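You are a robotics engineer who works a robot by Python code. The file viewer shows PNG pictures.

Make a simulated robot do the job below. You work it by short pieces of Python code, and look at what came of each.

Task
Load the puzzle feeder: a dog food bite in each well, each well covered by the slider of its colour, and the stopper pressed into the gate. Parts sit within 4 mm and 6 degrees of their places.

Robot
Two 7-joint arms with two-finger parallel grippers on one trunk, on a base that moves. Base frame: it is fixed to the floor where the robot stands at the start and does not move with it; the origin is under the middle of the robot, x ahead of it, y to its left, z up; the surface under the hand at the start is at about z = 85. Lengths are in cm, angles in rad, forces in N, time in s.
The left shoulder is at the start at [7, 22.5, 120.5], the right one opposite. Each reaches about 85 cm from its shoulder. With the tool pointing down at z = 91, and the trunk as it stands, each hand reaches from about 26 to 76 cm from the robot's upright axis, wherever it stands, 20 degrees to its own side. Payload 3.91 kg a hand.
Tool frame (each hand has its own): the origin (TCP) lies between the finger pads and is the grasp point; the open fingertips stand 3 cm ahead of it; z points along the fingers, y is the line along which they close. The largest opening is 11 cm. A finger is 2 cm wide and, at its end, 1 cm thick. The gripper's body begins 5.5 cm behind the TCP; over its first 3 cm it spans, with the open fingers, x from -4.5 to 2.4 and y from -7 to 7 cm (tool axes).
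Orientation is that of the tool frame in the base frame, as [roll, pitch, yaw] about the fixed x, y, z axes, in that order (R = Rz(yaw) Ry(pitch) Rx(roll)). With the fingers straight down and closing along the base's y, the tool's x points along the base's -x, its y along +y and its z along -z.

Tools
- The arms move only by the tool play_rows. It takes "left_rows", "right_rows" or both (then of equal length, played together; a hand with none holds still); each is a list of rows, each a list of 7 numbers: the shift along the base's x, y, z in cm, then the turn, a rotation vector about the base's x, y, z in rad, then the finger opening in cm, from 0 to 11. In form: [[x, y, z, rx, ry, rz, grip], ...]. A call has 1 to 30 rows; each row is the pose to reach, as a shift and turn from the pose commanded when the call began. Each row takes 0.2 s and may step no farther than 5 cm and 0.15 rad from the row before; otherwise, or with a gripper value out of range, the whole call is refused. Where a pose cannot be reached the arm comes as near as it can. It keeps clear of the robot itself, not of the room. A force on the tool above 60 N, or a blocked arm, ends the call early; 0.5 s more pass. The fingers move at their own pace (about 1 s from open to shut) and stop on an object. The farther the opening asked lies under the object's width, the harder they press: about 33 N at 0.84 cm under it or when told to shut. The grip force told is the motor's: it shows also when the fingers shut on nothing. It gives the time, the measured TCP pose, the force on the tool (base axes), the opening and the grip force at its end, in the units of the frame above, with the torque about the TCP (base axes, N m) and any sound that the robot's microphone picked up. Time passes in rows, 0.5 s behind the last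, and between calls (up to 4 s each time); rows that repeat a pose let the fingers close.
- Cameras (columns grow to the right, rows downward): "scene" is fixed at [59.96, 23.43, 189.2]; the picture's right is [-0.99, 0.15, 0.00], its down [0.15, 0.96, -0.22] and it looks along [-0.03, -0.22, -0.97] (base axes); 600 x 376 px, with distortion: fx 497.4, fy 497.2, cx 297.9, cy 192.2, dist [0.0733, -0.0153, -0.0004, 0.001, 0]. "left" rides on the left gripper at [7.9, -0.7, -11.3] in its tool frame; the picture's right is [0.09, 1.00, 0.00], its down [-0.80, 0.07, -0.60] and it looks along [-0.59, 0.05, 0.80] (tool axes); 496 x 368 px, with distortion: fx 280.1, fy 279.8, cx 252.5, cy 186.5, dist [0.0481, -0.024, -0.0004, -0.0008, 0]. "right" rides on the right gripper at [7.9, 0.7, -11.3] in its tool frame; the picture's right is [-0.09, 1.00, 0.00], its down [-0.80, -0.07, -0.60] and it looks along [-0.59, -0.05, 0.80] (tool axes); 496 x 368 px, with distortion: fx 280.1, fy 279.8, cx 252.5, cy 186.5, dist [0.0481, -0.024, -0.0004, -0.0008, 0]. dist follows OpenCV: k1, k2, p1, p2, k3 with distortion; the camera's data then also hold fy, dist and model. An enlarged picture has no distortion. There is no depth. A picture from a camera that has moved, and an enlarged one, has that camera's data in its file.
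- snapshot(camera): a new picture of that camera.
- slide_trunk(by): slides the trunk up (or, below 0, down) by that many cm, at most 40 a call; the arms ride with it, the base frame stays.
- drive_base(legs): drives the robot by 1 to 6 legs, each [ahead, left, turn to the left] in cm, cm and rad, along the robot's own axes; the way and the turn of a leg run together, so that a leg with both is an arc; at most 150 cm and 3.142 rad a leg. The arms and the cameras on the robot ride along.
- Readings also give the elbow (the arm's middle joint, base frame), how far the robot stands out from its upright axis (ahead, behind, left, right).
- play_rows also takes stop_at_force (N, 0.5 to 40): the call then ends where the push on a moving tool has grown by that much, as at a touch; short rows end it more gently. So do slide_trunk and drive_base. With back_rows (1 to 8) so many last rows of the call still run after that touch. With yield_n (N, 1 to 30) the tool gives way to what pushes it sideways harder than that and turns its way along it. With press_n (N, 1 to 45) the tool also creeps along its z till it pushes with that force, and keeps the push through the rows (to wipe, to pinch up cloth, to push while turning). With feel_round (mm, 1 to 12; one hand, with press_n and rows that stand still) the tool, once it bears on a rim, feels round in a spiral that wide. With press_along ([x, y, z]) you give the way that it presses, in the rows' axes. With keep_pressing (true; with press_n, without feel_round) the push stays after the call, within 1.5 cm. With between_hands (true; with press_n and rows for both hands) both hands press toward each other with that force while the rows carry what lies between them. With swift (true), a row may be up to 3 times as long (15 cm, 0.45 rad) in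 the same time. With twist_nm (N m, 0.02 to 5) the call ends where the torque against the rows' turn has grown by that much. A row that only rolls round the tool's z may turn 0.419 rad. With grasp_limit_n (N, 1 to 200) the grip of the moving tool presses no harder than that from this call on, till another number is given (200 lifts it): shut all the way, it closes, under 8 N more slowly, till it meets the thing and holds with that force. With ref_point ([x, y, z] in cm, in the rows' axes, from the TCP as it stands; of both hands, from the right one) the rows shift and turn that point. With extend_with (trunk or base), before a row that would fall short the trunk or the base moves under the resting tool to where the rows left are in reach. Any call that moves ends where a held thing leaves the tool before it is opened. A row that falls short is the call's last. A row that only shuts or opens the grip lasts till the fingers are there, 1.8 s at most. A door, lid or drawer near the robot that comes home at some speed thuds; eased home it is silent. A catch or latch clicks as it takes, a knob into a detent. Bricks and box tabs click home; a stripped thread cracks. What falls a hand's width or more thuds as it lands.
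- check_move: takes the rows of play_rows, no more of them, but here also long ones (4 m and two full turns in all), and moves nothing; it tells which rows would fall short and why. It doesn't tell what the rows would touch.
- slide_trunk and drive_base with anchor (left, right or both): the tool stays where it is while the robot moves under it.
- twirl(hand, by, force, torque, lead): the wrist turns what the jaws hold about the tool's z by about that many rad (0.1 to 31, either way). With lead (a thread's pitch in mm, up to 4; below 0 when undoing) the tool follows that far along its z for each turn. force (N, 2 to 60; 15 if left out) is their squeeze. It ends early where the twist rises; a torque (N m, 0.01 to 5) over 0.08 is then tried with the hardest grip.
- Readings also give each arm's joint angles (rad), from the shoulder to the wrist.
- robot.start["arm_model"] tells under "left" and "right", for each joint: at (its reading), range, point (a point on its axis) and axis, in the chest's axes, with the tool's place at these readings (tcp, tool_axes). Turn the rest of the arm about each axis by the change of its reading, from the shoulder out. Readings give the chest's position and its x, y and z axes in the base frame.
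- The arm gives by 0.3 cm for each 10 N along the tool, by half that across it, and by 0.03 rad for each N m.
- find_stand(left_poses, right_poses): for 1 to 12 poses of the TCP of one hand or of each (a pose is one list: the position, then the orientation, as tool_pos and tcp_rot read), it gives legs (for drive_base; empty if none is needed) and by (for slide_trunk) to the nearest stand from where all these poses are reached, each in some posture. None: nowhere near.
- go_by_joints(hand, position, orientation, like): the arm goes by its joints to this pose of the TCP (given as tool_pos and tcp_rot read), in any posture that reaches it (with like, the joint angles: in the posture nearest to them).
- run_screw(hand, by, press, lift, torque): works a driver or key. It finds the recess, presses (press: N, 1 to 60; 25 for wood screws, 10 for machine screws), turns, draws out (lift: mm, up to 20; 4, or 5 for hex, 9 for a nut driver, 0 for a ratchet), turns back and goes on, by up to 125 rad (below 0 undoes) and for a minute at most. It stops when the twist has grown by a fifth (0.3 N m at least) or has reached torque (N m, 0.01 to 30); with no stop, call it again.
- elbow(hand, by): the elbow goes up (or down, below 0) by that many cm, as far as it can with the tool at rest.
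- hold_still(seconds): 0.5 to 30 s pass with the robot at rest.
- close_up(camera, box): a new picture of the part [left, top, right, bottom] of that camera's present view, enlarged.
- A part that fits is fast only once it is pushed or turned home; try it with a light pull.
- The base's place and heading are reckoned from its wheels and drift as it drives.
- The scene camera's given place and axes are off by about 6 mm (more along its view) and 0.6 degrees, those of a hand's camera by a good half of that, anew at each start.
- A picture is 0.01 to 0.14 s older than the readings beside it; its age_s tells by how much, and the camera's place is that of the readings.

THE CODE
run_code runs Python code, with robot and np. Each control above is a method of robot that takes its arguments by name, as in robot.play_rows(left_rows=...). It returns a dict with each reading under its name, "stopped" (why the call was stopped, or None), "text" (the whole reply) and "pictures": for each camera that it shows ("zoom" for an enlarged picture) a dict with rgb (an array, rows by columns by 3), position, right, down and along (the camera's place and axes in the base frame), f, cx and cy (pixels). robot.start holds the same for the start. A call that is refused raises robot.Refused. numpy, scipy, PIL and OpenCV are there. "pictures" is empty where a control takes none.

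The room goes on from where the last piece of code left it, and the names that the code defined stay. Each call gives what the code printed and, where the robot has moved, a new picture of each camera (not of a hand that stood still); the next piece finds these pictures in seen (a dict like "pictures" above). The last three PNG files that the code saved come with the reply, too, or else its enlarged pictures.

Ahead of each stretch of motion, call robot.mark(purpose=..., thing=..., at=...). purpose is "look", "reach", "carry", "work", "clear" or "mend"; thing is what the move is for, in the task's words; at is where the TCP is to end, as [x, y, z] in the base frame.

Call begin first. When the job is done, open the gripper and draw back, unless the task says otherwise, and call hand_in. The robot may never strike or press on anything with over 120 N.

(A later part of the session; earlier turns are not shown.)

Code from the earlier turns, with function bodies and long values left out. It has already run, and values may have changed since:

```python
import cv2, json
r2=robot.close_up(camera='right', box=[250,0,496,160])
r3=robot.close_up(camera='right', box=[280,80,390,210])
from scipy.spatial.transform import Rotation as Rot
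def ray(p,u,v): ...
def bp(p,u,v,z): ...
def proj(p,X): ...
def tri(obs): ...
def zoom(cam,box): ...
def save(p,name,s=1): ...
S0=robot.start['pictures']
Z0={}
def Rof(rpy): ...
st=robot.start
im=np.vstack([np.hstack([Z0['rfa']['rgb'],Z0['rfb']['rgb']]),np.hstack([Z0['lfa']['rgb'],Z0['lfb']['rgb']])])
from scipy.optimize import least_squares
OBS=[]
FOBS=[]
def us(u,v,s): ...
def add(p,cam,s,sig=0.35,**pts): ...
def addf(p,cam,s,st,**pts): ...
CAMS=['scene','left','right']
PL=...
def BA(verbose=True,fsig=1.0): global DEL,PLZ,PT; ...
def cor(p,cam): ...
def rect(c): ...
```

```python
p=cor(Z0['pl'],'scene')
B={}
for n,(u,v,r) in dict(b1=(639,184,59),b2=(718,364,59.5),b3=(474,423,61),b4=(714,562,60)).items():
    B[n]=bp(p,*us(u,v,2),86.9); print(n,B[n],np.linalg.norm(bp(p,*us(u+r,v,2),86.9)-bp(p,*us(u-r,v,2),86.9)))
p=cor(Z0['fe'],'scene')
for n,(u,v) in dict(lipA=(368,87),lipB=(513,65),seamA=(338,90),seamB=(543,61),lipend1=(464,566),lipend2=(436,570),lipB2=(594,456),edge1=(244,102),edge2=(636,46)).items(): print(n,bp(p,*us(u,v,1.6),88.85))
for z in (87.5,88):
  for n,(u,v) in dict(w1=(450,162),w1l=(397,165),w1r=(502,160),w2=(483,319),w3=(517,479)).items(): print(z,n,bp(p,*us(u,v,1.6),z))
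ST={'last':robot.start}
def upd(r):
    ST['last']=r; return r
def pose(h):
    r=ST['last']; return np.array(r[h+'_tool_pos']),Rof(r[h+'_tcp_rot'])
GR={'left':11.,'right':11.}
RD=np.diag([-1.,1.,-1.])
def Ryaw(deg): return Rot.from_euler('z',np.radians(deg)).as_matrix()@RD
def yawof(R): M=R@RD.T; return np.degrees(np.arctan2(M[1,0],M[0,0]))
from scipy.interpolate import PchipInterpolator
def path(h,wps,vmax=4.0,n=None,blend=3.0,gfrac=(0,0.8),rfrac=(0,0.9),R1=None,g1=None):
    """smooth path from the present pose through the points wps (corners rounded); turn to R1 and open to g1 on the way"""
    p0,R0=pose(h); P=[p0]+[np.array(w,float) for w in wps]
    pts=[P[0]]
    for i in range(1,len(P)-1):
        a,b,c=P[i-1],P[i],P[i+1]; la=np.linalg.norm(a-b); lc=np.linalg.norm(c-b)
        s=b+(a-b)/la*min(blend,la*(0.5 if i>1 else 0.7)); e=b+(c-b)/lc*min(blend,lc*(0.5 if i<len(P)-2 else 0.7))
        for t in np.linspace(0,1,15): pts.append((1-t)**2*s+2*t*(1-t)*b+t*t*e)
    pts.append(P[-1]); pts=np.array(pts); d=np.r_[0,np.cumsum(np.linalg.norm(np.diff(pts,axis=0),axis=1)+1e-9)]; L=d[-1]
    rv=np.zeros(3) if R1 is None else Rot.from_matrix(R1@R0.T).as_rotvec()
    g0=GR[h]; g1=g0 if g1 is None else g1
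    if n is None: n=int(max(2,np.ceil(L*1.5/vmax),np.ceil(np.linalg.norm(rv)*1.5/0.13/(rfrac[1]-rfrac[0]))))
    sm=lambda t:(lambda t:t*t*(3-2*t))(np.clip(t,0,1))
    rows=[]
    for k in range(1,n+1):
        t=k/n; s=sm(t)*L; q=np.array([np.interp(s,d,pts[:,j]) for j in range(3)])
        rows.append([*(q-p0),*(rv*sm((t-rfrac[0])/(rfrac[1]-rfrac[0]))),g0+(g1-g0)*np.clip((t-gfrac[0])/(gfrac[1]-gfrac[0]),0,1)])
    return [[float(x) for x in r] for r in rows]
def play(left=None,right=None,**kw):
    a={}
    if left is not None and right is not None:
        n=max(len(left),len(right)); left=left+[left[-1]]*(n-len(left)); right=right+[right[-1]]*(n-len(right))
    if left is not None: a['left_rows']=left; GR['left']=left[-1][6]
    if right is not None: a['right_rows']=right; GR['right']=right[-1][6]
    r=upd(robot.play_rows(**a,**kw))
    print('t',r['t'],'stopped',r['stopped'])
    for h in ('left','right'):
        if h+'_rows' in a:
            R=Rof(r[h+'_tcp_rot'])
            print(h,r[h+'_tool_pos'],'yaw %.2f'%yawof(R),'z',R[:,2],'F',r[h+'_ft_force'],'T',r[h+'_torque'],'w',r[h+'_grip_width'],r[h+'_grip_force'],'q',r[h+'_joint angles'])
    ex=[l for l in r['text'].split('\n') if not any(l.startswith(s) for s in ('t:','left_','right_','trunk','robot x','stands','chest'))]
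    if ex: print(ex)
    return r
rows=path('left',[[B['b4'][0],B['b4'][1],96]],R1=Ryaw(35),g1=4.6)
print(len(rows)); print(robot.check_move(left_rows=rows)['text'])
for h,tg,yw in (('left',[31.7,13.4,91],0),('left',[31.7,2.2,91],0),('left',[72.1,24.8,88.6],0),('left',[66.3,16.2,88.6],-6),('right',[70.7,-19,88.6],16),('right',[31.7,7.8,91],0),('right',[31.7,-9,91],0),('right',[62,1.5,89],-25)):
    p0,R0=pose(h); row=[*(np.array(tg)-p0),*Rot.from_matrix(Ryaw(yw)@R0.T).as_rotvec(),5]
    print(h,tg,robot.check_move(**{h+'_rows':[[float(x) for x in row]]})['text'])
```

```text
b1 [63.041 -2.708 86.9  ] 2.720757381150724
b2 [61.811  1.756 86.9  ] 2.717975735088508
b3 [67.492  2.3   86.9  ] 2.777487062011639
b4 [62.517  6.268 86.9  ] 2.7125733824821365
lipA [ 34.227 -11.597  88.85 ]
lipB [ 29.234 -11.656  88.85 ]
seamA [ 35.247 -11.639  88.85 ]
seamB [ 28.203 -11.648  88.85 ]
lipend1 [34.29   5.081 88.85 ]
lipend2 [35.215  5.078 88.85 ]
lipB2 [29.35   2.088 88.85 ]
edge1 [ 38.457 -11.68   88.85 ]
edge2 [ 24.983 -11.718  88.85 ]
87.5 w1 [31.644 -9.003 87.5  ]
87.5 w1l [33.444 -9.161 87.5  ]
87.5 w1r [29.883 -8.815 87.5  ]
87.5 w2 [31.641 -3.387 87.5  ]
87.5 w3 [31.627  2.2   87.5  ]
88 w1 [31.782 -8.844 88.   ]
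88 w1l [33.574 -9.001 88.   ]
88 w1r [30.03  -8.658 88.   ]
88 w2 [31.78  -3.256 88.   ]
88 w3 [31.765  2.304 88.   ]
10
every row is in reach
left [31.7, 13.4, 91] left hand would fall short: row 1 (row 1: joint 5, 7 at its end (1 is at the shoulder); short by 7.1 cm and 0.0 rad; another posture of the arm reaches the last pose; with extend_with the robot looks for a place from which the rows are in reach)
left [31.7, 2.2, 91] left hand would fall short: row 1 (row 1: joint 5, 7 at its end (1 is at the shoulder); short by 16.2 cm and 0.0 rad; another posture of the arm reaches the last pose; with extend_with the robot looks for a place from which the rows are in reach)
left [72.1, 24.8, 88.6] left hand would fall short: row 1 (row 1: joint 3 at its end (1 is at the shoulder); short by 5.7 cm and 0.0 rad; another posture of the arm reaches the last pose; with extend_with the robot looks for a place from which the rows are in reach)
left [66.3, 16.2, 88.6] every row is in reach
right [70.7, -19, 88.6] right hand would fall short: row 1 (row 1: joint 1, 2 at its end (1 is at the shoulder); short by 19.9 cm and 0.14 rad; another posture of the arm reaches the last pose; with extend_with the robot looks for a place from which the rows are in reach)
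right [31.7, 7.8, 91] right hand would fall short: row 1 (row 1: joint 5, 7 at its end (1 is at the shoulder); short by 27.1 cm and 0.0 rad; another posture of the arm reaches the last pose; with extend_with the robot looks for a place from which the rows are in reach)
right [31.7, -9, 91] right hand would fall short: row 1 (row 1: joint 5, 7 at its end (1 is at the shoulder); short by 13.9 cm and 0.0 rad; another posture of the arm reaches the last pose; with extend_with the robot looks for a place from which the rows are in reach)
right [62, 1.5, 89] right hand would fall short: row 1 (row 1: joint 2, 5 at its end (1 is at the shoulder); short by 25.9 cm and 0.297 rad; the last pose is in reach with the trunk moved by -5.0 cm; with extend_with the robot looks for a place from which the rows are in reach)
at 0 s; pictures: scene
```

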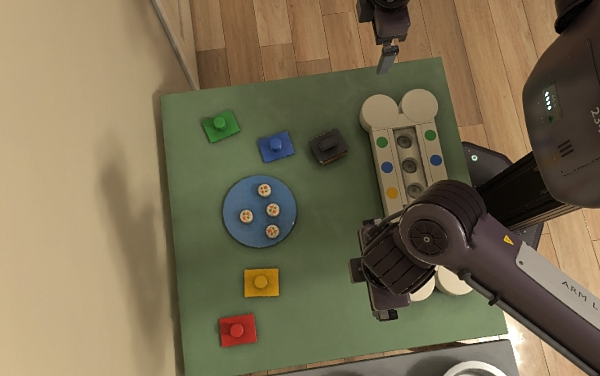

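```python
AM=robot.start['arm_model']
def rodr(a,t):
    K=np.array([[0,-a[2],a[1]],[a[2],0,-a[0]],[-a[1],a[0],0]]); return np.eye(3)+np.sin(t)*K+(1-np.cos(t))*K@K
AMn={h:dict(at=np.array(m['at']),rg=np.array(m['range']),pt=np.array(m['point']),ax=np.array(m['axis'])/np.linalg.norm(m['axis'],axis=1)[:,None],tcp=np.array(m['tcp']),R=np.array(m['tool_axes']).T) for h,m in AM.items()}
def fk(h,q):
    m=AMn[h]; R=np.eye(3); t=np.zeros(3); P=[];A=[]
    for i in range(7):
        P.append(R@m['pt'][i]+t); A.append(R@m['ax'][i])
        Ri=rodr(m['ax'][i],q[i]-m['at'][i]); t=t+R@(m['pt'][i]-Ri@m['pt'][i]); R=R@Ri
    p=R@m['tcp']+t; P=np.array(P);A=np.array(A)
    J=np.vstack([np.cross(A,p-P).T,A.T*20])
    return p,R@m['R'],J,P
def ik(h,p,R,q,it=60,center=0.0):
    m=AMn[h]; q=q.copy(); lo,hi=m['rg'].T
    for k in range(it):
        pp,RR,J,_=fk(h,q); e=np.r_[p-pp,20*Rot.from_matrix(R@RR.T).as_rotvec()]
        if np.linalg.norm(e)<0.02 and (center==0 or k>25): break
        W=np.ones(7)
        for _ in range(3):
            Jw=J*W; Ji=Jw.T@np.linalg.inv(Jw@Jw.T+0.5*np.eye(6)); dq=W*(Ji@e)
            if center:
                g=np.exp(-(q-lo)/0.15)-np.exp(-(hi-q)/0.15); N=np.linalg.svd(J)[2][-1]; dq=dq+center*N*(N@g)
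            b=((q<=lo+1e-6)&(dq<0))|((q>=hi-1e-6)&(dq>0))
            if not b.any(): break
            W[b]=0
        dq*=min(1,0.35/(np.abs(dq).max()+1e-9)); q=np.clip(q+dq,lo,hi)
    pp,RR,_,_=fk(h,q); e=np.r_[p-pp,20*Rot.from_matrix(R@RR.T).as_rotvec()]
    return q,np.linalg.norm(e)
def margin(h,q): lo,hi=AMn[h]['rg'].T; return np.minimum(q-lo,hi-q).min()
CH=np.array([0.35,0.06,120.49])+np.array([0.4,-0.07,-0.5])*0
rng=np.random.default_rng(0)
def sols(h,tg,R,dz=0,dx=0,n=25):
    out=[]; lo,hi=AMn[h]['rg'].T
    for k in range(n):
        q,e=ik(h,np.array(tg)-CH-[dx,0,dz],R,rng.uniform(lo,hi),it=70,center=0.5)
        if e<0.3 and not any(np.abs(q-o).max()<0.4 for o in out): out.append(q)
    return out
import time; t0=time.time()
for h,tg,yw in (('left',[31.7,7.8,91],0),('left',[63,6,89],0),('left',[72.1,24.8,88.6],0),('right',[70.7,-19,88.6],16),('right',[31.7,7.8,91],0),('right',[31.7,-9,91],0)):
    print(h,tg)
    for q in sols(h,tg,Ryaw(yw)): print('   ',q,'m %.2f'%margin(h,q),'elbow',fk(h,q)[3][3]+CH)
print(time.time()-t0)
```

```text
left [31.7, 7.8, 91]
    [ 2.027  0.389 -2.135  2.271 -1.019  0.097 -2.925] m 0.08 elbow [ 32.852  32.397 132.161]
left [63, 6, 89]
    [ 1.66  -0.107 -2.256  0.651 -1.182  0.598  2.417] m 0.28 elbow [ 36.576  17.834 122.011]
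    [ 0.887 -0.22  -0.412  0.835  0.869 -1.816 -0.426] m 0.18 elbow [ 30.687  15.232 103.638]
left [72.1, 24.8, 88.6]
right [70.7, -19, 88.6]
    [ 1.153 -0.086 -0.03   0.393  0.331 -1.55  -0.519] m 0.32 elbow [ 35.079 -19.798 110.339]
    [ 1.172 -0.006 -0.017  0.361 -0.386 -1.534  0.119] m 0.33 elbow [ 35.377 -22.21  110.843]
right [31.7, 7.8, 91]
    [ 2.077 -0.156 -2.067  1.904 -0.873  0.303 -2.673] m 0.25 elbow [ 33.002 -16.007 134.049]
right [31.7, -9, 91]
    [ 2.186  0.331 -2.303  2.307 -0.831  0.135 -2.906] m 0.10 elbow [ 31.189 -30.758 136.206]
5.608142375946045
at 0 s; pictures: none, as the robot has not moved
```

```python
def best(h,tg,R,dz=0,dx=0,dy=0,q0=None):
    bq=None;bm=-9
    for s in ([2.0,0.3,-2.1,1.5,-1.0,0.4,0],[1.7,0.1,-1.8,0.8,-1.0,0.4,0],[1.5,0.1,-1.2,0.8,-1.0,-0.5,0]) if q0 is None else [q0]:
        q,e=ik(h,np.array(tg)-CH-[dx,dy,dz],R,np.array(s,float),it=90,center=0.3)
        m=margin(h,q) if e<0.3 else -e
        if m>bm: bm=m;bq=q
    return bq,bm
for dz in (5,0,-5,-10):
    print('dz',dz)
    for h,tg,yw in (('left',[31.7,13.4,91],180),('left',[31.7,2.2,91],180),('left',[31.7,-9,91],180),('left',[31.7,7.8,98],180),('left',[62.5,6.3,89],215),('left',[67.5,2.3,89],180),('left',[63,-2.7,89],180),('left',[66.3,16.2,88.8],174),('left',[72.1,24.8,88.8],180),('left',[48,-10.5,90],197),('left',[59.3,-12.5,88.8],190),('right',[70.7,-19,88.8],196),('right',[59.3,-12.5,88.8],190),('right',[61.8,1.8,89],180),('right',[31.7,7.8,91],180),('right',[31.7,-9,91],180)):
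        q,m=best(h,tg,Ryaw(yw),dz); print('  ',h,tg,q,'m %.2f'%m,'el',np.round(fk(h,q)[3][3]+CH+[0,0,dz]))
p=cor(S0['scene'],'scene')
for uv in ((161,95),(441,56),(509,334),(185,374)): print(bp(p,*uv,84.9))
print('wall foot',bp(p,200,88,0),bp(p,188,5,0), bp(cor(S0['right'],'right'),100,137,0),bp(cor(S0['right'],'right'),190,128,0))
```

```text
dz 5
   left [31.7, 13.4, 91] [ 1.759  0.652 -2.107  2.262 -1.148 -0.139 -0.032] m 0.25 el [ 32.  39. 129.]
   left [31.7, 2.2, 91] [ 1.835  0.178 -2.11   2.082 -1.019  0.004  0.262] m 0.43 el [ 36.  26. 132.]
   left [31.7, -9, 91] [ 1.736 -0.141 -1.977  1.758 -1.119  0.087  0.314] m 0.26 el [ 36.  17. 130.]
   left [31.7, 7.8, 98] [ 2.019  0.437 -2.047  2.287 -1.103  0.136  0.213] m 0.23 el [ 32.  34. 137.]
   left [62.5, 6.3, 89] [ 1.554 -0.112 -2.252  0.601 -1.131  0.536 -0.119] m 0.29 el [ 37.  18. 124.]
   left [67.5, 2.3, 89] [ 1.521 -0.278 -2.566  0.423 -0.793  0.955 -0.391] m -5.86 el [ 35.  13. 123.]
   left [63, -2.7, 89] [ 1.53  -0.367 -2.544  0.447 -0.931  0.794 -0.444] m -1.04 el [ 34.  11. 123.]
   left [66.3, 16.2, 88.8] [ 1.499 -0.068 -2.496  0.384 -1.034  0.79  -0.961] m 0.07 el [ 37.  19. 122.]
Traceback (most recent call last):
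  File "code9", line 12, in <module>
    q,m=best(h,tg,Ryaw(yw),dz); print('  ',h,tg,q,'m %.2f'%m,'el',np.round(fk(h,q)[3][3]+CH+[0,0,dz]))
                                                                           ~~^^^^^
  File "code8", line 10, in fk
    Ri=rodr(m['ax'][i],q[i]-m['at'][i]); t=t+R@(m['pt'][i]-Ri@m['pt'][i]); R=R@Ri
                       ~^^^
TypeError: 'NoneType' object is not subscriptable
at 0 s; pictures: none, as the robot has not moved
```

```python
def best(h,tg,R,dz=0,dx=0,dy=0,q0=None):
    bq=None;bm=-999
    for s in ([2.0,0.3,-2.1,1.5,-1.0,0.4,0],[1.7,0.1,-1.8,0.8,-1.0,0.4,0],[1.5,0.1,-1.2,0.8,-1.0,-0.5,0]) if q0 is None else [q0]:
        q,e=ik(h,np.array(tg)-CH-[dx,dy,dz],R,np.array(s,float),it=90,center=0.3)
        m=margin(h,q) if e<0.3 else -e
        if m>bm: bm=m;bq=q
    return bq,bm
for dz,dx in ((0,0),(-5,0),(-10,0),(-3,3)):
    print('dz',dz,'dx',dx)
    for h,tg,yw in (('left',[31.7,13.4,91],180),('left',[31.7,2.2,91],180),('left',[31.7,-9,91],180),('left',[31.7,7.8,98],180),('left',[62.5,6.3,89],215),('left',[67.5,2.3,89],180),('left',[63,-2.7,89],180),('left',[66.3,16.2,88.8],174),('left',[72.1,24.8,88.8],180),('left',[48,-10.5,90],197),('left',[59.3,-12.5,88.8],190),('right',[70.7,-19,88.8],196),('right',[59.3,-12.5,88.8],190),('right',[61.8,1.8,89],180),('right',[31.7,7.8,91],180),('right',[31.7,-9,91],180)):
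        q,m=best(h,tg,Ryaw(yw),dz,dx); print('  ',h,tg,q,'m %.2f'%m,'el',np.round(fk(h,q)[3][3]+CH+[dx,0,dz]))
p=cor(S0['scene'],'scene')
for uv in ((161,95),(441,56),(509,334),(185,374)): print(bp(p,*uv,84.9))
print('wall foot',bp(p,200,88,0),bp(p,188,5,0), bp(cor(S0['right'],'right'),100,137,0),bp(cor(S0['right'],'right'),190,128,0))
```

```text
dz 0 dx 0
   left [31.7, 13.4, 91] [ 1.961  0.655 -2.111  2.345 -1.149  0.026  0.04 ] m 0.17 el [ 30.  39. 129.]
   left [31.7, 2.2, 91] [ 1.944  0.225 -2.018  2.149 -1.076  0.121  0.301] m 0.36 el [ 35.  28. 131.]
   left [31.7, -9, 91] [ 1.907 -0.127 -1.937  1.831 -1.091  0.224  0.379] m 0.27 el [ 35.  17. 130.]
   left [31.7, 7.8, 98] [ 2.184  0.465 -2.003  2.326 -1.101  0.309  0.243] m 0.19 el [ 30.  34. 136.]
   left [62.5, 6.3, 89] [ 1.685 -0.07  -2.252  0.735 -1.157  0.579 -0.072] m 0.31 el [ 37.  19. 123.]
   left [67.5, 2.3, 89] [ 1.473 -0.387 -2.565  0.121 -1.167  1.039 -0.754] m -5.00 el [ 34.  10. 116.]
   left [63, -2.7, 89] [ 1.623 -0.386 -2.564  0.449 -1.004  0.898 -0.48 ] m -0.45 el [ 34.  10. 120.]
   left [66.3, 16.2, 88.8] [ 1.612 -0.023 -2.386  0.476 -1.166  0.73  -1.039] m 0.18 el [ 37.  21. 120.]
   left [72.1, 24.8, 88.8] [ 1.585 -0.035 -2.566  0.29  -0.696  1.15  -0.674] m -13.83 el [ 37.  20. 119.]
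   left [48, -10.5, 90] [ 1.776 -0.227 -2.042  1.165 -1.164  0.387  0.149] m 0.17 el [ 35.  14. 126.]
   left [59.3, -12.5, 88.8] [ 1.775 -0.399 -2.566  0.75  -0.59   0.989  0.289] m -5.04 el [ 34.  10. 125.]
   right [70.7, -19, 88.8] [ 1.458 -0.133 -2.564  0.085 -1.125  1.074 -1.271] m -5.34 el [ 36. -17. 116.]
   right [59.3, -12.5, 88.8] [ 1.771  0.217 -2.203  1.129 -1.108  0.424 -0.797] m 0.36 el [ 36. -27. 125.]
   right [61.8, 1.8, 89] [ 1.646 -0.331 -2.448  0.528 -1.08   0.795 -0.537] m 0.07 el [ 35. -11. 121.]
   right [31.7, 7.8, 91] [ 1.915 -0.088 -1.948  1.876 -1.082  0.213  0.38 ] m 0.31 el [ 35. -18. 130.]
   right [31.7, -9, 91] [ 1.951  0.482 -2.074  2.286 -1.114  0.057  0.161] m 0.23 el [ 33. -35. 130.]
dz -5 dx 0
   left [31.7, 13.4, 91] [ 2.153  0.669 -2.092  2.399 -1.151  0.208  0.083] m 0.11 el [ 28.  40. 128.]
   left [31.7, 2.2, 91] [ 2.103  0.253 -1.97   2.197 -1.067  0.277  0.339] m 0.32 el [ 33.  28. 130.]
   left [31.7, -9, 91] [ 2.067 -0.102 -1.892  1.877 -1.066  0.365  0.421] m 0.30 el [ 33.  18. 129.]
   left [31.7, 7.8, 98] [ 2.346  0.495 -1.966  2.333 -1.097  0.49   0.249] m 0.18 el [ 27.  35. 134.]
   left [62.5, 6.3, 89] [ 1.806 -0.058 -2.279  0.811 -1.177  0.661 -0.044] m 0.29 el [ 36.  19. 121.]
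   left [67.5, 2.3, 89] [ 1.82  -0.245 -2.538  0.665 -0.78   1.006 -0.332] m -6.02 el [ 35.  14. 121.]
   left [63, -2.7, 89] [ 1.713 -0.398 -2.566  0.455 -1.074  0.982 -0.52 ] m 0.00 el [ 34.  10. 118.]
   left [66.3, 16.2, 88.8] [ 1.726  0.    -2.386  0.559 -1.222  0.766 -1.044] m 0.18 el [ 37.  21. 119.]
   left [72.1, 24.8, 88.8] [ 1.828  0.122 -2.565  0.698 -0.711  0.971 -0.653] m -9.18 el [ 36.  25. 122.]
   left [48, -10.5, 90] [ 1.926 -0.222 -2.056  1.226 -1.145  0.515  0.199] m 0.18 el [ 34.  14. 125.]
   left [59.3, -12.5, 88.8] [ 1.903 -0.401 -2.566  0.801 -0.549  1.055  0.331] m -4.30 el [ 33.  10. 123.]
   right [70.7, -19, 88.8] [ 1.823  0.072 -2.565  0.731 -0.833  0.877 -0.94 ] m -3.66 el [ 36. -23. 122.]
   right [59.3, -12.5, 88.8] [ 1.893  0.22  -2.23   1.182 -1.136  0.51  -0.776] m 0.33 el [ 35. -27. 124.]
   right [61.8, 1.8, 89] [ 1.768 -0.309 -2.417  0.608 -1.128  0.838 -0.541] m 0.09 el [ 35. -12. 120.]
   right [31.7, 7.8, 91] [ 2.072 -0.061 -1.901  1.922 -1.06   0.354  0.42 ] m 0.34 el [ 33. -19. 129.]
   right [31.7, -9, 91] [ 2.125  0.504 -2.036  2.338 -1.112  0.23   0.202] m 0.18 el [ 30. -35. 129.]
dz -10 dx 0
   left [31.7, 13.4, 91] [ 2.341  0.685 -2.071  2.42  -1.149  0.402  0.1  ] m 0.09 el [ 25.  40. 127.]
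   left [31.7, 2.2, 91] [ 2.255  0.288 -1.924  2.216 -1.058  0.441  0.354] m 0.30 el [ 30.  29. 129.]
   left [31.7, -9, 91] [ 2.213 -0.069 -1.848  1.896 -1.047  0.508  0.439] m 0.33 el [ 31.  19. 128.]
   left [31.7, 7.8, 98] [ 2.488  0.52  -1.932  2.306 -1.113  0.665  0.226] m 0.21 el [ 24.  36. 132.]
   left [62.5, 6.3, 89] [ 1.915 -0.068 -2.318  0.837 -1.203  0.764 -0.043] m 0.25 el [ 35.  19. 119.]
   left [67.5, 2.3, 89] [ 1.939 -0.221 -2.551  0.755 -0.783  1.045 -0.311] m -4.99 el [ 35.  15. 120.]
   left [63, -2.7, 89] [ 1.823 -0.394 -2.566  0.497 -1.117  1.057 -0.538] m 0.00 el [ 34.  10. 116.]
   left [66.3, 16.2, 88.8] [ 1.83  -0.012 -2.45   0.592 -1.255  0.869 -1.049] m 0.12 el [ 36.  21. 117.]
   left [72.1, 24.8, 88.8] [ 1.911  0.134 -2.565  0.728 -0.53   1.156 -0.48 ] m -14.29 el [ 36.  26. 119.]
   left [48, -10.5, 90] [ 2.069 -0.224 -2.072  1.256 -1.124  0.65   0.229] m 0.18 el [ 33.  14. 124.]
   left [59.3, -12.5, 88.8] [ 1.91  -0.401 -2.553  0.612 -0.887  1.14   0.03 ] m -6.56 el [ 33.  10. 118.]
   right [70.7, -19, 88.8] [ 1.924  0.066 -2.565  0.78  -0.654  1.074 -0.765] m -9.83 el [ 36. -23. 119.]
   right [59.3, -12.5, 88.8] [ 2.009  0.208 -2.263  1.204 -1.162  0.61  -0.774] m 0.30 el [ 34. -27. 122.]
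   right [61.8, 1.8, 89] [ 1.885 -0.31  -2.449  0.659 -1.133  0.942 -0.523] m 0.09 el [ 34. -12. 118.]
   right [31.7, 7.8, 91] [ 2.217 -0.027 -1.855  1.94  -1.045  0.498  0.437] m 0.37 el [ 31. -20. 128.]
   right [31.7, -9, 91] [ 2.295  0.531 -2.001  2.358 -1.106  0.413  0.218] m 0.16 el [ 27. -36. 128.]
dz -3 dx 3
   left [31.7, 13.4, 91] [ 2.073  0.669 -2.076  2.479 -1.159  0.107  0.161] m 0.03 el [ 32.  40. 129.]
   left [31.7, 2.2, 91] [ 2.042  0.224 -1.958  2.265 -1.07   0.189  0.427] m 0.25 el [ 37.  27. 130.]
   left [31.7, -9, 91] [ 2.012 -0.131 -1.878  1.936 -1.073  0.286  0.5  ] m 0.27 el [ 37.  17. 130.]
   left [31.7, 7.8, 98] [ 2.278  0.493 -1.918  2.427 -1.104  0.413  0.351] m 0.09 el [ 31.  35. 135.]
   left [62.5, 6.3, 89] [ 1.821  0.05  -2.212  1.046 -1.133  0.526  0.071] m 0.33 el [ 39.  22. 124.]
   left [67.5, 2.3, 89] [ 1.683 -0.301 -2.566  0.477 -1.05   0.941 -0.584] m 0.00 el [ 38.  13. 119.]
   left [63, -2.7, 89] [ 1.751 -0.267 -2.3    0.706 -1.149  0.695 -0.512] m 0.13 el [ 38.  13. 121.]
   left [66.3, 16.2, 88.8] [ 1.778  0.168 -2.255  0.892 -1.169  0.56  -0.908] m 0.30 el [ 39.  26. 123.]
   left [72.1, 24.8, 88.8] [ 1.66   0.07  -2.555  0.445 -1.069  0.92  -0.983] m -1.43 el [ 40.  24. 119.]
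   left [48, -10.5, 90] [ 1.893 -0.189 -2.022  1.348 -1.134  0.422  0.283] m 0.21 el [ 38.  15. 126.]
   left [59.3, -12.5, 88.8] [ 1.841 -0.396 -2.406  0.844 -0.939  0.842  0.042] m -3.50 el [ 36.  10. 123.]
   right [70.7, -19, 88.8] [ 1.653 -0.029 -2.566  0.428 -1.108  0.922 -1.206] m 0.00 el [ 40. -20. 118.]
   right [59.3, -12.5, 88.8] [ 1.886  0.297 -2.205  1.347 -1.107  0.412 -0.696] m 0.36 el [ 38. -30. 126.]
   right [61.8, 1.8, 89] [ 1.768 -0.173 -2.196  0.842 -1.181  0.579 -0.503] m 0.23 el [ 39. -16. 122.]
   right [31.7, 7.8, 91] [ 2.018 -0.091 -1.888  1.982 -1.066  0.274  0.5  ] m 0.31 el [ 37. -18. 130.]
   right [31.7, -9, 91] [ 2.053  0.488 -2.023  2.413 -1.117  0.133  0.287] m 0.10 el [ 35. -35. 130.]
[ 83.118 -28.391  84.9  ]
[ 18.991 -28.541  84.9  ]
[18.805 33.141 84.9  ]
[83.272 31.374 84.9  ]
wall foot [ 86.112 -71.337   0.   ] [  87.048 -109.721    0.   ] [ 86.047 -97.939   0.   ] [ 84.86  -54.423   0.   ]
at 0 s; pictures: none, as the robot has not moved
```

```python
def Rt(yaw,lean=0,about=None):
    R=Ryaw(yaw)
    a=np.array([0,1.,0]) if about is None else Rot.from_euler('z',np.radians(about)).apply([0,1,0])
    return Rot.from_rotvec(-np.radians(lean)*a).as_matrix()@R
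print(Rt(180,15)[:,2])
def chk(h,seq):
    p0,R0=pose(h); rows=[[float(x) for x in [*(np.array(p)-p0),*Rot.from_matrix(R@R0.T).as_rotvec(),5]] for p,R in seq]
    print(robot.check_move(**{h+'_rows':rows})['text'])
for q4 in (0.035,0.1,0.2,0.3,0.5,0.7,2.3,2.4,2.513):
    P=fk('left',np.array([1.7,0,-2.2,q4,-1,0.5,0]))[3]; print(q4,np.linalg.norm(P[5]-P[1]))
seq=[([62.5,6.3,96],Rt(-90)),([62.5,6.3,89],Rt(-90)),([62.5,6.3,96],Rt(-90)),([31.7,13.4,96],Rt(-179)),([31.7,13.4,91],Rt(-179)),([31.7,13.4,96],Rt(-179)),
([61.8,1.8,95],Rt(150)),([61.8,1.8,89],Rt(150)),([61.8,1.8,95],Rt(150)),([31.7,2.2,96],Rt(180)),([31.7,2.2,91],Rt(180)),([31.7,2.2,96],Rt(180)),([56,28,102],Rt(180)),
([66.3,16.2,88.8],Rt(174)),([66.3,16.2,95],Rt(174)),([31.7,7.8,95],Rt(180)),([31.7,7.8,91.5],Rt(180)),([31.7,2.2,91.5],Rt(180)),([31.7,2.2,96],Rt(180)),
([71.3,24.8,94],Rt(180,15)),([71.3,24.8,88.8],Rt(180,15)),([71.3,24.8,94],Rt(180,15)),([30.9,7.8,95],Rt(180,15)),([30.9,7.8,91.5],Rt(180,15)),([30.9,13.4,91.5],Rt(180,15))]
chk('left',seq)
```

```text
[ 0.259  0.    -0.966]
0.035 62.93740197665485
0.1 62.998513060250836
0.2 62.96412442066011
0.3 62.77420224431932
0.5 61.9301251468769
0.7 60.47502653481091
2.3 29.971060634804548
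2.4 27.245609675995873
2.513 24.112332858386825
left hand would fall short: row 7, 8, 9, 10, 11, 12, 13, 14, 15, 16, 17, 18, 19, 20, 21, 22, 23, 24, 25 (row 7: joint 5, 7 at its end (1 is at the shoulder); short by 13.2 cm and 2.374 rad; another posture of the arm reaches the last pose; with extend_with the robot looks for a place from which the rows are in reach)
at 0 s; pictures: scene
```

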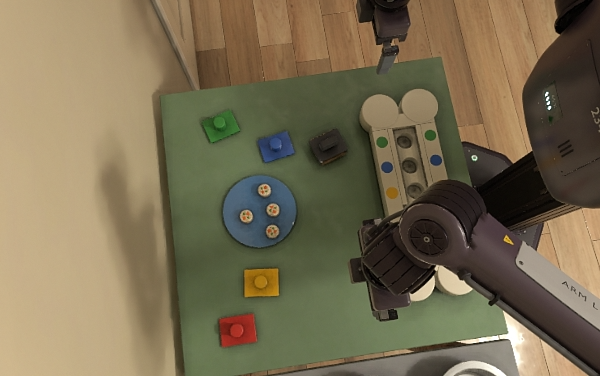

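```python
def chk(h,seq):
    p0,R0=pose(h); rows=[]; prev=np.zeros(3)
    for p,R in seq:
        v=Rot.from_matrix(R@R0.T).as_rotvec(); n=np.linalg.norm(v)
        if n>1e-6:
            v2=v*(n-2*np.pi)/n
            if np.linalg.norm(v2-prev)<np.linalg.norm(v-prev): v=v2
        prev=v; rows.append([float(x) for x in [*(np.array(p)-p0),*v,5]])
    print(robot.check_move(**{h+'_rows':rows})['text'])
chk('left',seq)
```

```text
every row is in reach
at 0 s; pictures: scene
```

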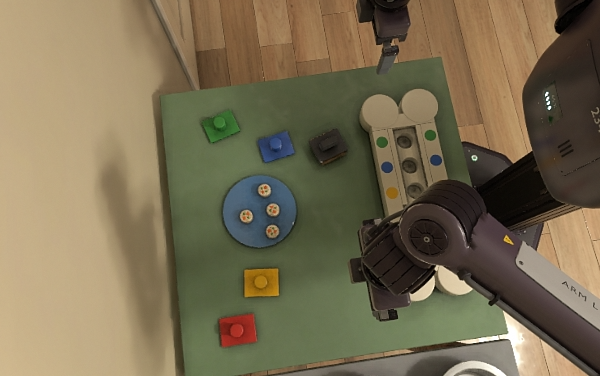

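```python
robot.mark(purpose='reach',thing='dog food bite',at=[62.5,6.3,89.2])
r=play(left=path('left',[[62.5,6.3,94.5]],R1=Rt(-90),g1=4.8,rfrac=(0,1)))
def camoff(h,p):
    t,R=pose(h); return R.T@(p['position']-t), R.T@p['along'], R.T@p['right']
Z1={'L':robot.snapshot(camera='left')['pictures']['left']}; S1=ST['last']
print(camoff('left',Z1['L']))
Z1['b']=zoom('left',[170,60,330,200]); save(Z1['b'],'a.png',2.4)
Z1['g']=zoom('scene',[365,170,475,270]); save(Z1['g'],'b.png',2)
```

```text
t 5.1 stopped None
left [62.47, 6.34, 94.54] yaw -89.76 z [-0.001 -0.004 -1.   ] F [0.2, -0.3, -0.7] T [0.03, 0.0, 0.03] w 4.78 0.1 q [1.874, -0.03, -2.325, 0.92, -1.101, 0.689, 1.005]
["left joints allow a turn about the tool's z of: [4.189, -2.269]"]
(array([  7.838,  -0.574, -11.241]), array([-0.592,  0.052,  0.805]), array([ 0.087,  0.996, -0.001]))
at 5 s; pictures: scene, left, a.png, b.png
```

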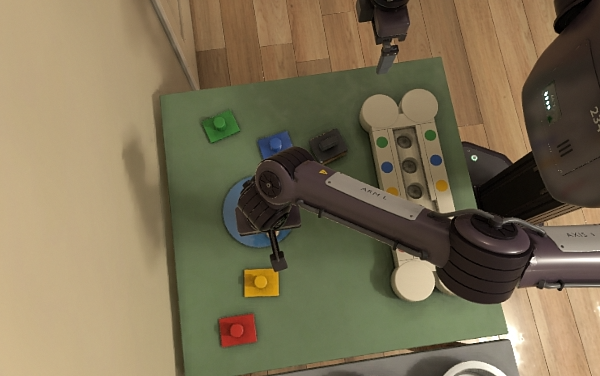

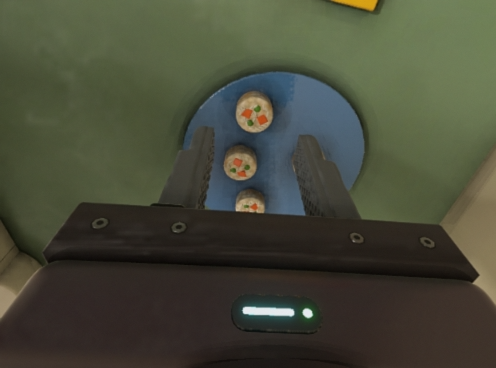

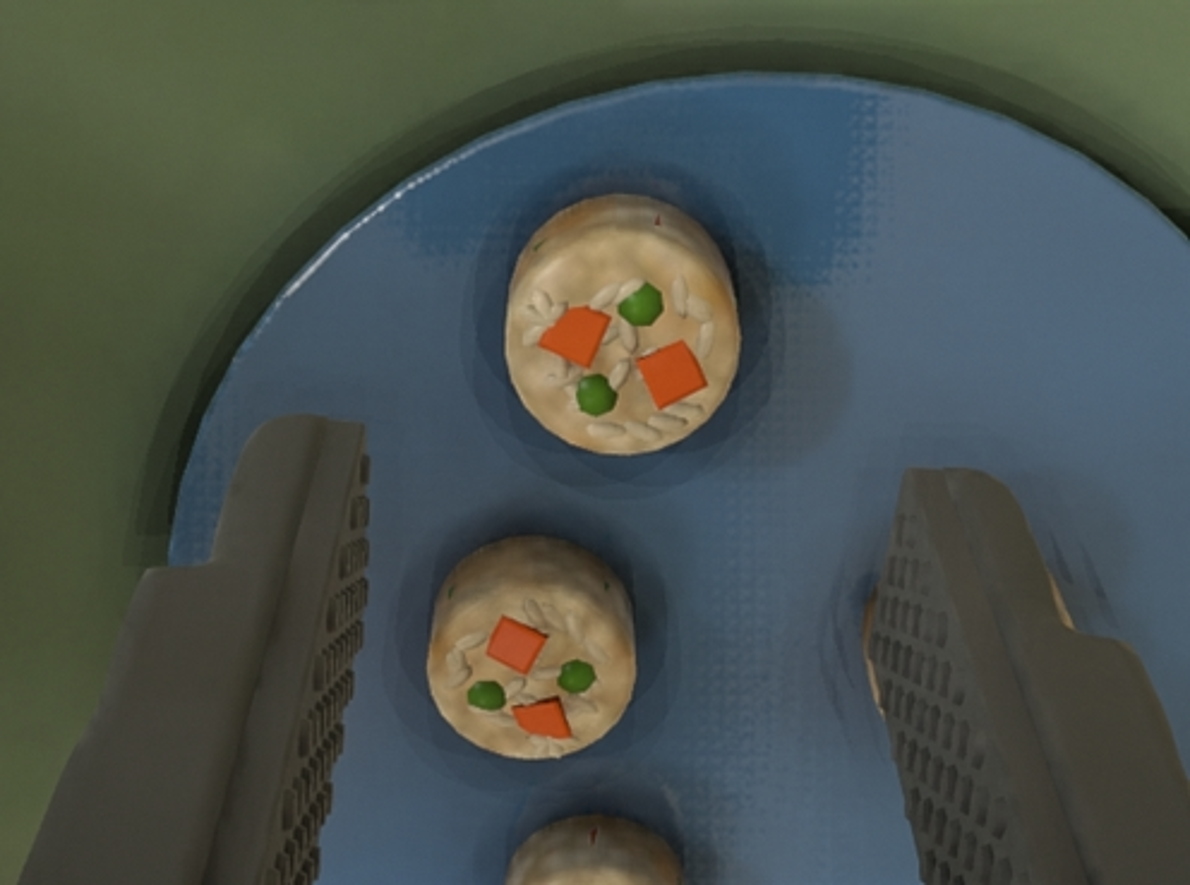

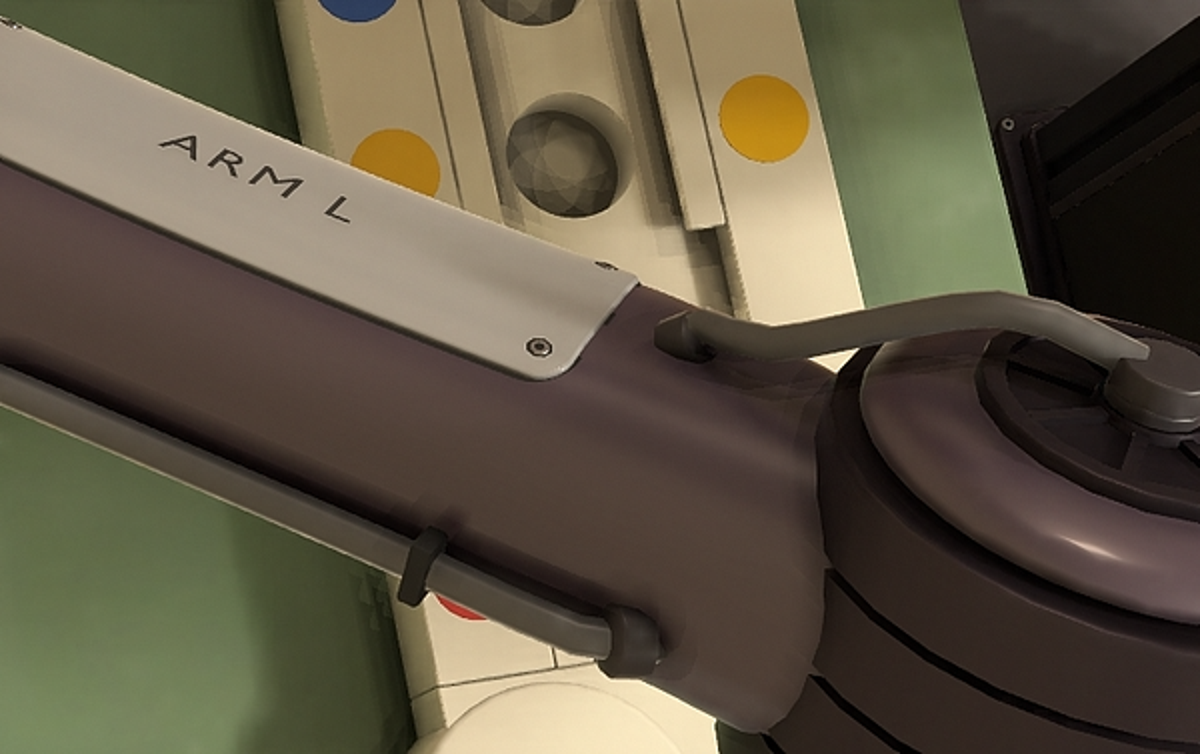

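```python
print(S1['text'])
print(Z1['L']['position'],Z1['b']['position'],seen['left']['position'], Z1['L']['age_s'])
def blobs(p,kind,minarea=30):
    rgb=p['rgb'].astype(np.float32); hsv=cv2.cvtColor(p['rgb'],cv2.COLOR_RGB2HSV).astype(int); H,Sa,V=hsv[...,0],hsv[...,1],hsv[...,2]
    m={'carrot':(H<12)&(Sa>165)&(V>90),'pea':(H>36)&(H<60)&(Sa>150),'green':(H>45)&(H<75)&(Sa>125),'blue':(H>100)&(H<125)&(Sa>90),'yellow':(H>14)&(H<28)&(Sa>190),'red':((H<8)|(H>172))&(Sa>150)}[kind]
    m=cv2.morphologyEx(m.astype(np.uint8),cv2.MORPH_CLOSE,np.ones((3,3),np.uint8))
    n,lab,stt,cen=cv2.connectedComponentsWithStats(m)
    return [(round(cen[i,0],2),round(cen[i,1],2),int(stt[i,4])) for i in range(1,n) if stt[i,4]>=minarea]
for k in ('carrot','pea'):
    print(k,[(round((u+.5)*2-.5,1),round((v+.5)*2-.5,1),a) for u,v,a in blobs(Z0['pl'],k)])
    print(k,[(round((u+.5)*2.4-.5,1),round((v+.5)*2.4-.5,1),a) for u,v,a in blobs(Z1['b'],k)])
Z1['y']=zoom('left',[310,0,400,30]); save(Z1['y'],'a.png',2)
```

```text
t: 5.1
left_tool_pos: [62.47, 6.34, 94.54]
left_tcp_rot: [-3.141, 0.004, 1.575]
left_ft_force: [0.2, -0.3, -0.7]
left_torque: [0.03, 0.0, 0.03]
left_grip_width: 4.78
left_grip_force: 0.1
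left_joint angles: [1.874, -0.03, -2.325, 0.92, -1.101, 0.689, 1.005]
left_elbow: [36.08, 20.18, 128.22]
right_tool_pos: [38.98, -21.35, 111.99]
right_tcp_rot: [-3.141, -0.003, -3.14]
right_ft_force: [0.8, -0.6, 0.0]
right_torque: [0.02, 0.0, 0.02]
right_grip_width: 11.0
right_grip_force: 0.0
right_joint angles: [-0.33, 2.429, 0.733, 2.154, -1.216, 0.763, 2.765]
right_elbow: [15.88, -41.18, 142.26]
left joints allow a turn about the tool's z of: [4.189, -2.269]
trunk travel left (down, up): [-70.0, 24.0]
robot x, y, heading: [-0.31, 0.0, -0.002]
stands out: [68.1, 26.5, 28.9, 49.0]
chest position: [0.59, -0.06, 120.56]
chest axes: [[1.0, 0.0, -0.0043], [0.0, 1.0, 0.0009], [0.0043, -0.0009, 1.0]]
[ 61.87  14.22 105.75] [ 61.87  14.22 105.75] [ 61.87  14.22 105.75] 0.047
carrot [(np.float64(650.2), np.float64(158.8), 168), (np.float64(623.6), np.float64(201.3), 149), (np.float64(704.7), np.float64(340.0), 150), (np.float64(729.9), np.float64(383.7), 179), (np.float64(486.6), np.float64(401.3), 157), (np.float64(453.3), np.float64(440.8), 168), (np.float64(685.7), np.float64(555.6), 181), (np.float64(737.0), np.float64(564.6), 156)]
carrot [(np.float64(576.6), np.float64(335.1), 467), (np.float64(671.3), np.float64(373.8), 505), (np.float64(515.3), np.float64(644.9), 376), (np.float64(543.1), np.float64(719.5), 271)]
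pea [(np.float64(613.0), np.float64(168.1), 42), (np.float64(656.4), np.float64(196.1), 59), (np.float64(738.3), np.float64(346.9), 58), (np.float64(692.6), np.float64(370.8), 64), (np.float64(453.0), np.float64(401.6), 67), (np.float64(490.6), np.float64(434.9), 56), (np.float64(720.5), np.float64(535.4), 69), (np.float64(709.1), np.float64(586.1), 62)]
pea [(np.float64(641.8), np.float64(306.3), 180), (np.float64(596.2), np.float64(396.6), 166), (np.float64(576.7), np.float64(677.0), 123), (np.float64(487.0), np.float64(696.2), 114)]
at 5 s; pictures: a.png
```

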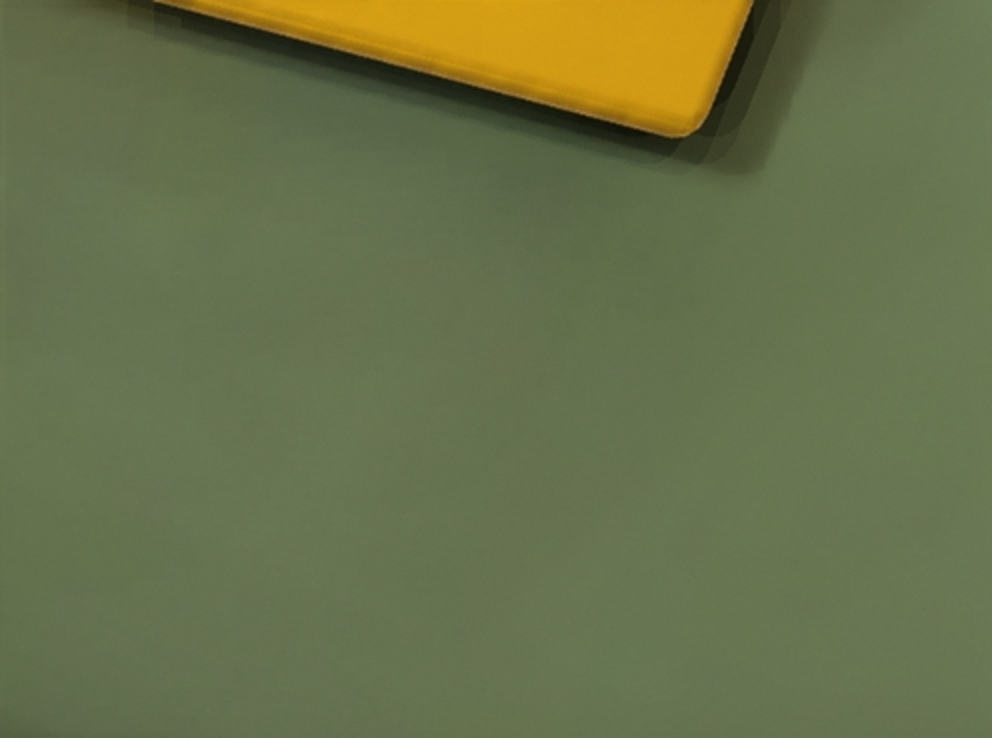

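```python
pr=robot.snapshot(camera='right')['pictures']['right']
print(pr['position'],S0['right']['position'],pr['along'],S0['right']['along'],pr['right'],S0['right']['right'])
print(camoff('right',pr))
g=lambda p:cv2.cvtColor(p['rgb'],cv2.COLOR_RGB2GRAY).astype(np.float32)
print(cv2.phaseCorrelate(g(pr)[0:110,200:490],g(S0['right'])[0:110,200:490]))
add(Z0['pl'],'scene',2,c4a=(685.7,555.6),c4b=(737.0,564.6),c2a=(704.7,340),c2b=(729.9,383.7),p4a=(720.5,535.4),p4b=(709.1,586.1),p2a=(738.3,346.9),p2b=(692.6,370.8),c1a=(650.2,158.8),c1b=(623.6,201.3),c3a=(486.6,401.3),c3b=(453.3,440.8))
add(Z1['b'],'left',2.4,c4a=(671.3,373.8),c4b=(576.6,335.1),c2a=(543.1,719),c2b=(515.3,644.9),p4a=(596.2,396),p4b=(641,304.5),p2a=(487,695.5),p2b=(576.7,676.5))
add(Z1['y'],'left',2,sig=0.7,y_d=(695,135))
addf(Z1['b'],'left',2.4,S1,pm=(365,424),pp=(905,469))
add(Z1['g'],'scene',2,dy2=(764,118.5))
PL['carrot']=(['c%d%s'%(i,k) for i in (1,2,3,4) for k in 'ab'],87)
BA()
for n in PT:
    if n[0] in 'cpd': print(n,PT[n])
p=cor(Z1['g'],'scene')
for n,(u,v) in dict(lipe=(686,230),lipe2=(724,225),reddot_bottom=(478,620),seam=(440,686),seam2=(555,668)).items(): print(n,bp(p,*us(u,v,2),PLZ['dots']))
p=cor(Z1['b'],'left')
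for z in (86.6,86.8,87,87.2):
    print(z,[bp(p,*us(u,v,2.4),z)[:2] for u,v in ((505,335),(741,335),(622,455))])
for z in (85.4,85.6,85.8):
    print(z,[bp(p,*us(u,v,2.4),z)[:2] for u,v in ((620,194),(530,536))])
```

```text
[ 31.29 -20.63 123.32] [ 31.06 -20.6  123.32] [ 0.591 -0.051 -0.805] [ 0.591 -0.053 -0.805] [0.088 0.996 0.001] [ 0.088  0.996 -0.001]
(array([  7.723,   0.726, -11.307]), array([-0.594, -0.051,  0.803]), array([-0.089,  0.996, -0.002]))
((-0.4911387617126479, 0.05429765036697631), 0.9906301116943359)
scene [ 0.063 -0.13   0.047] [10.456  1.171 -4.974] sd [0.35  0.37  0.243] [3.524 3.361 2.792]
left [-0.352  0.083 -0.392] [-1.738  8.179  0.058] sd [0.057 0.074 0.136] [2.377 2.662 2.367]
right [0.015 0.185 0.118] [ 3.105  6.783 -1.104] sd [0.072 0.083 0.126] [3.266 3.386 3.247]
finger [ 0.968 -0.011  3.045] {'slider': (np.float64(85.24), np.float64(0.19)), 'knob': (np.float64(87.53), np.float64(0.19)), 'dots': (np.float64(88.8), np.float64(0.18)), 'stop': (np.float64(86.86), np.float64(0.17)), 'carrot': (np.float64(86.76), np.float64(0.23))}
rms 0.3128184358117079 finger res [-0.263 -0.395  0.362  0.325 -0.28   0.059 -0.11   0.671 -0.727 -1.673
 -0.347 -0.412  0.785 -1.661  0.439 -0.581  0.046  2.106 -1.745  1.809]
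c1a [62.689 -3.202 86.761]
c1b [63.428 -2.289 86.761]
c2a [62.001  1.21  86.762]
c2b [61.566  2.31  86.762]
c3a [67.129  1.912 86.761]
c3b [67.992  2.71  86.761]
c4a [63.114  6.118 86.761]
c4b [61.991  6.481 86.761]
db1 [36.854 -3.245 88.807]
db2 [26.479 -3.28  88.805]
dg1 [36.876 -8.838 88.805]
dg2 [26.514 -8.872 88.805]
dy1 [36.823  2.318 88.802]
dy2 [26.479  2.303 88.805]
p2a [61.251  1.489 86.734]
p2b [62.383  1.887 86.732]
p4a [62.28   5.748 86.713]
p4b [62.69   6.838 86.581]
lipe [29.264  5.083 88.805]
lipe2 [28.204  5.097 88.805]
reddot_bottom [36.991 14.742 88.805]
seam [38.335 16.319 88.805]
seam2 [35.209 16.297 88.805]
86.6 [array([61.182,  6.342]), array([63.868,  6.595]), array([62.662,  4.979])]
86.8 [array([61.185,  6.424]), array([63.844,  6.674]), array([62.65 ,  5.075])]
87 [array([61.188,  6.506]), array([63.819,  6.754]), array([62.638,  5.171])]
87.2 [array([61.192,  6.589]), array([63.795,  6.833]), array([62.626,  5.267])]
85.4 [array([62.382,  7.675]), array([61.653,  3.143])]
85.6 [array([62.373,  7.74 ]), array([61.651,  3.251])]
85.8 [array([62.365,  7.804]), array([61.65 ,  3.359])]
at 5 s; pictures: none, as the robot has not moved
```

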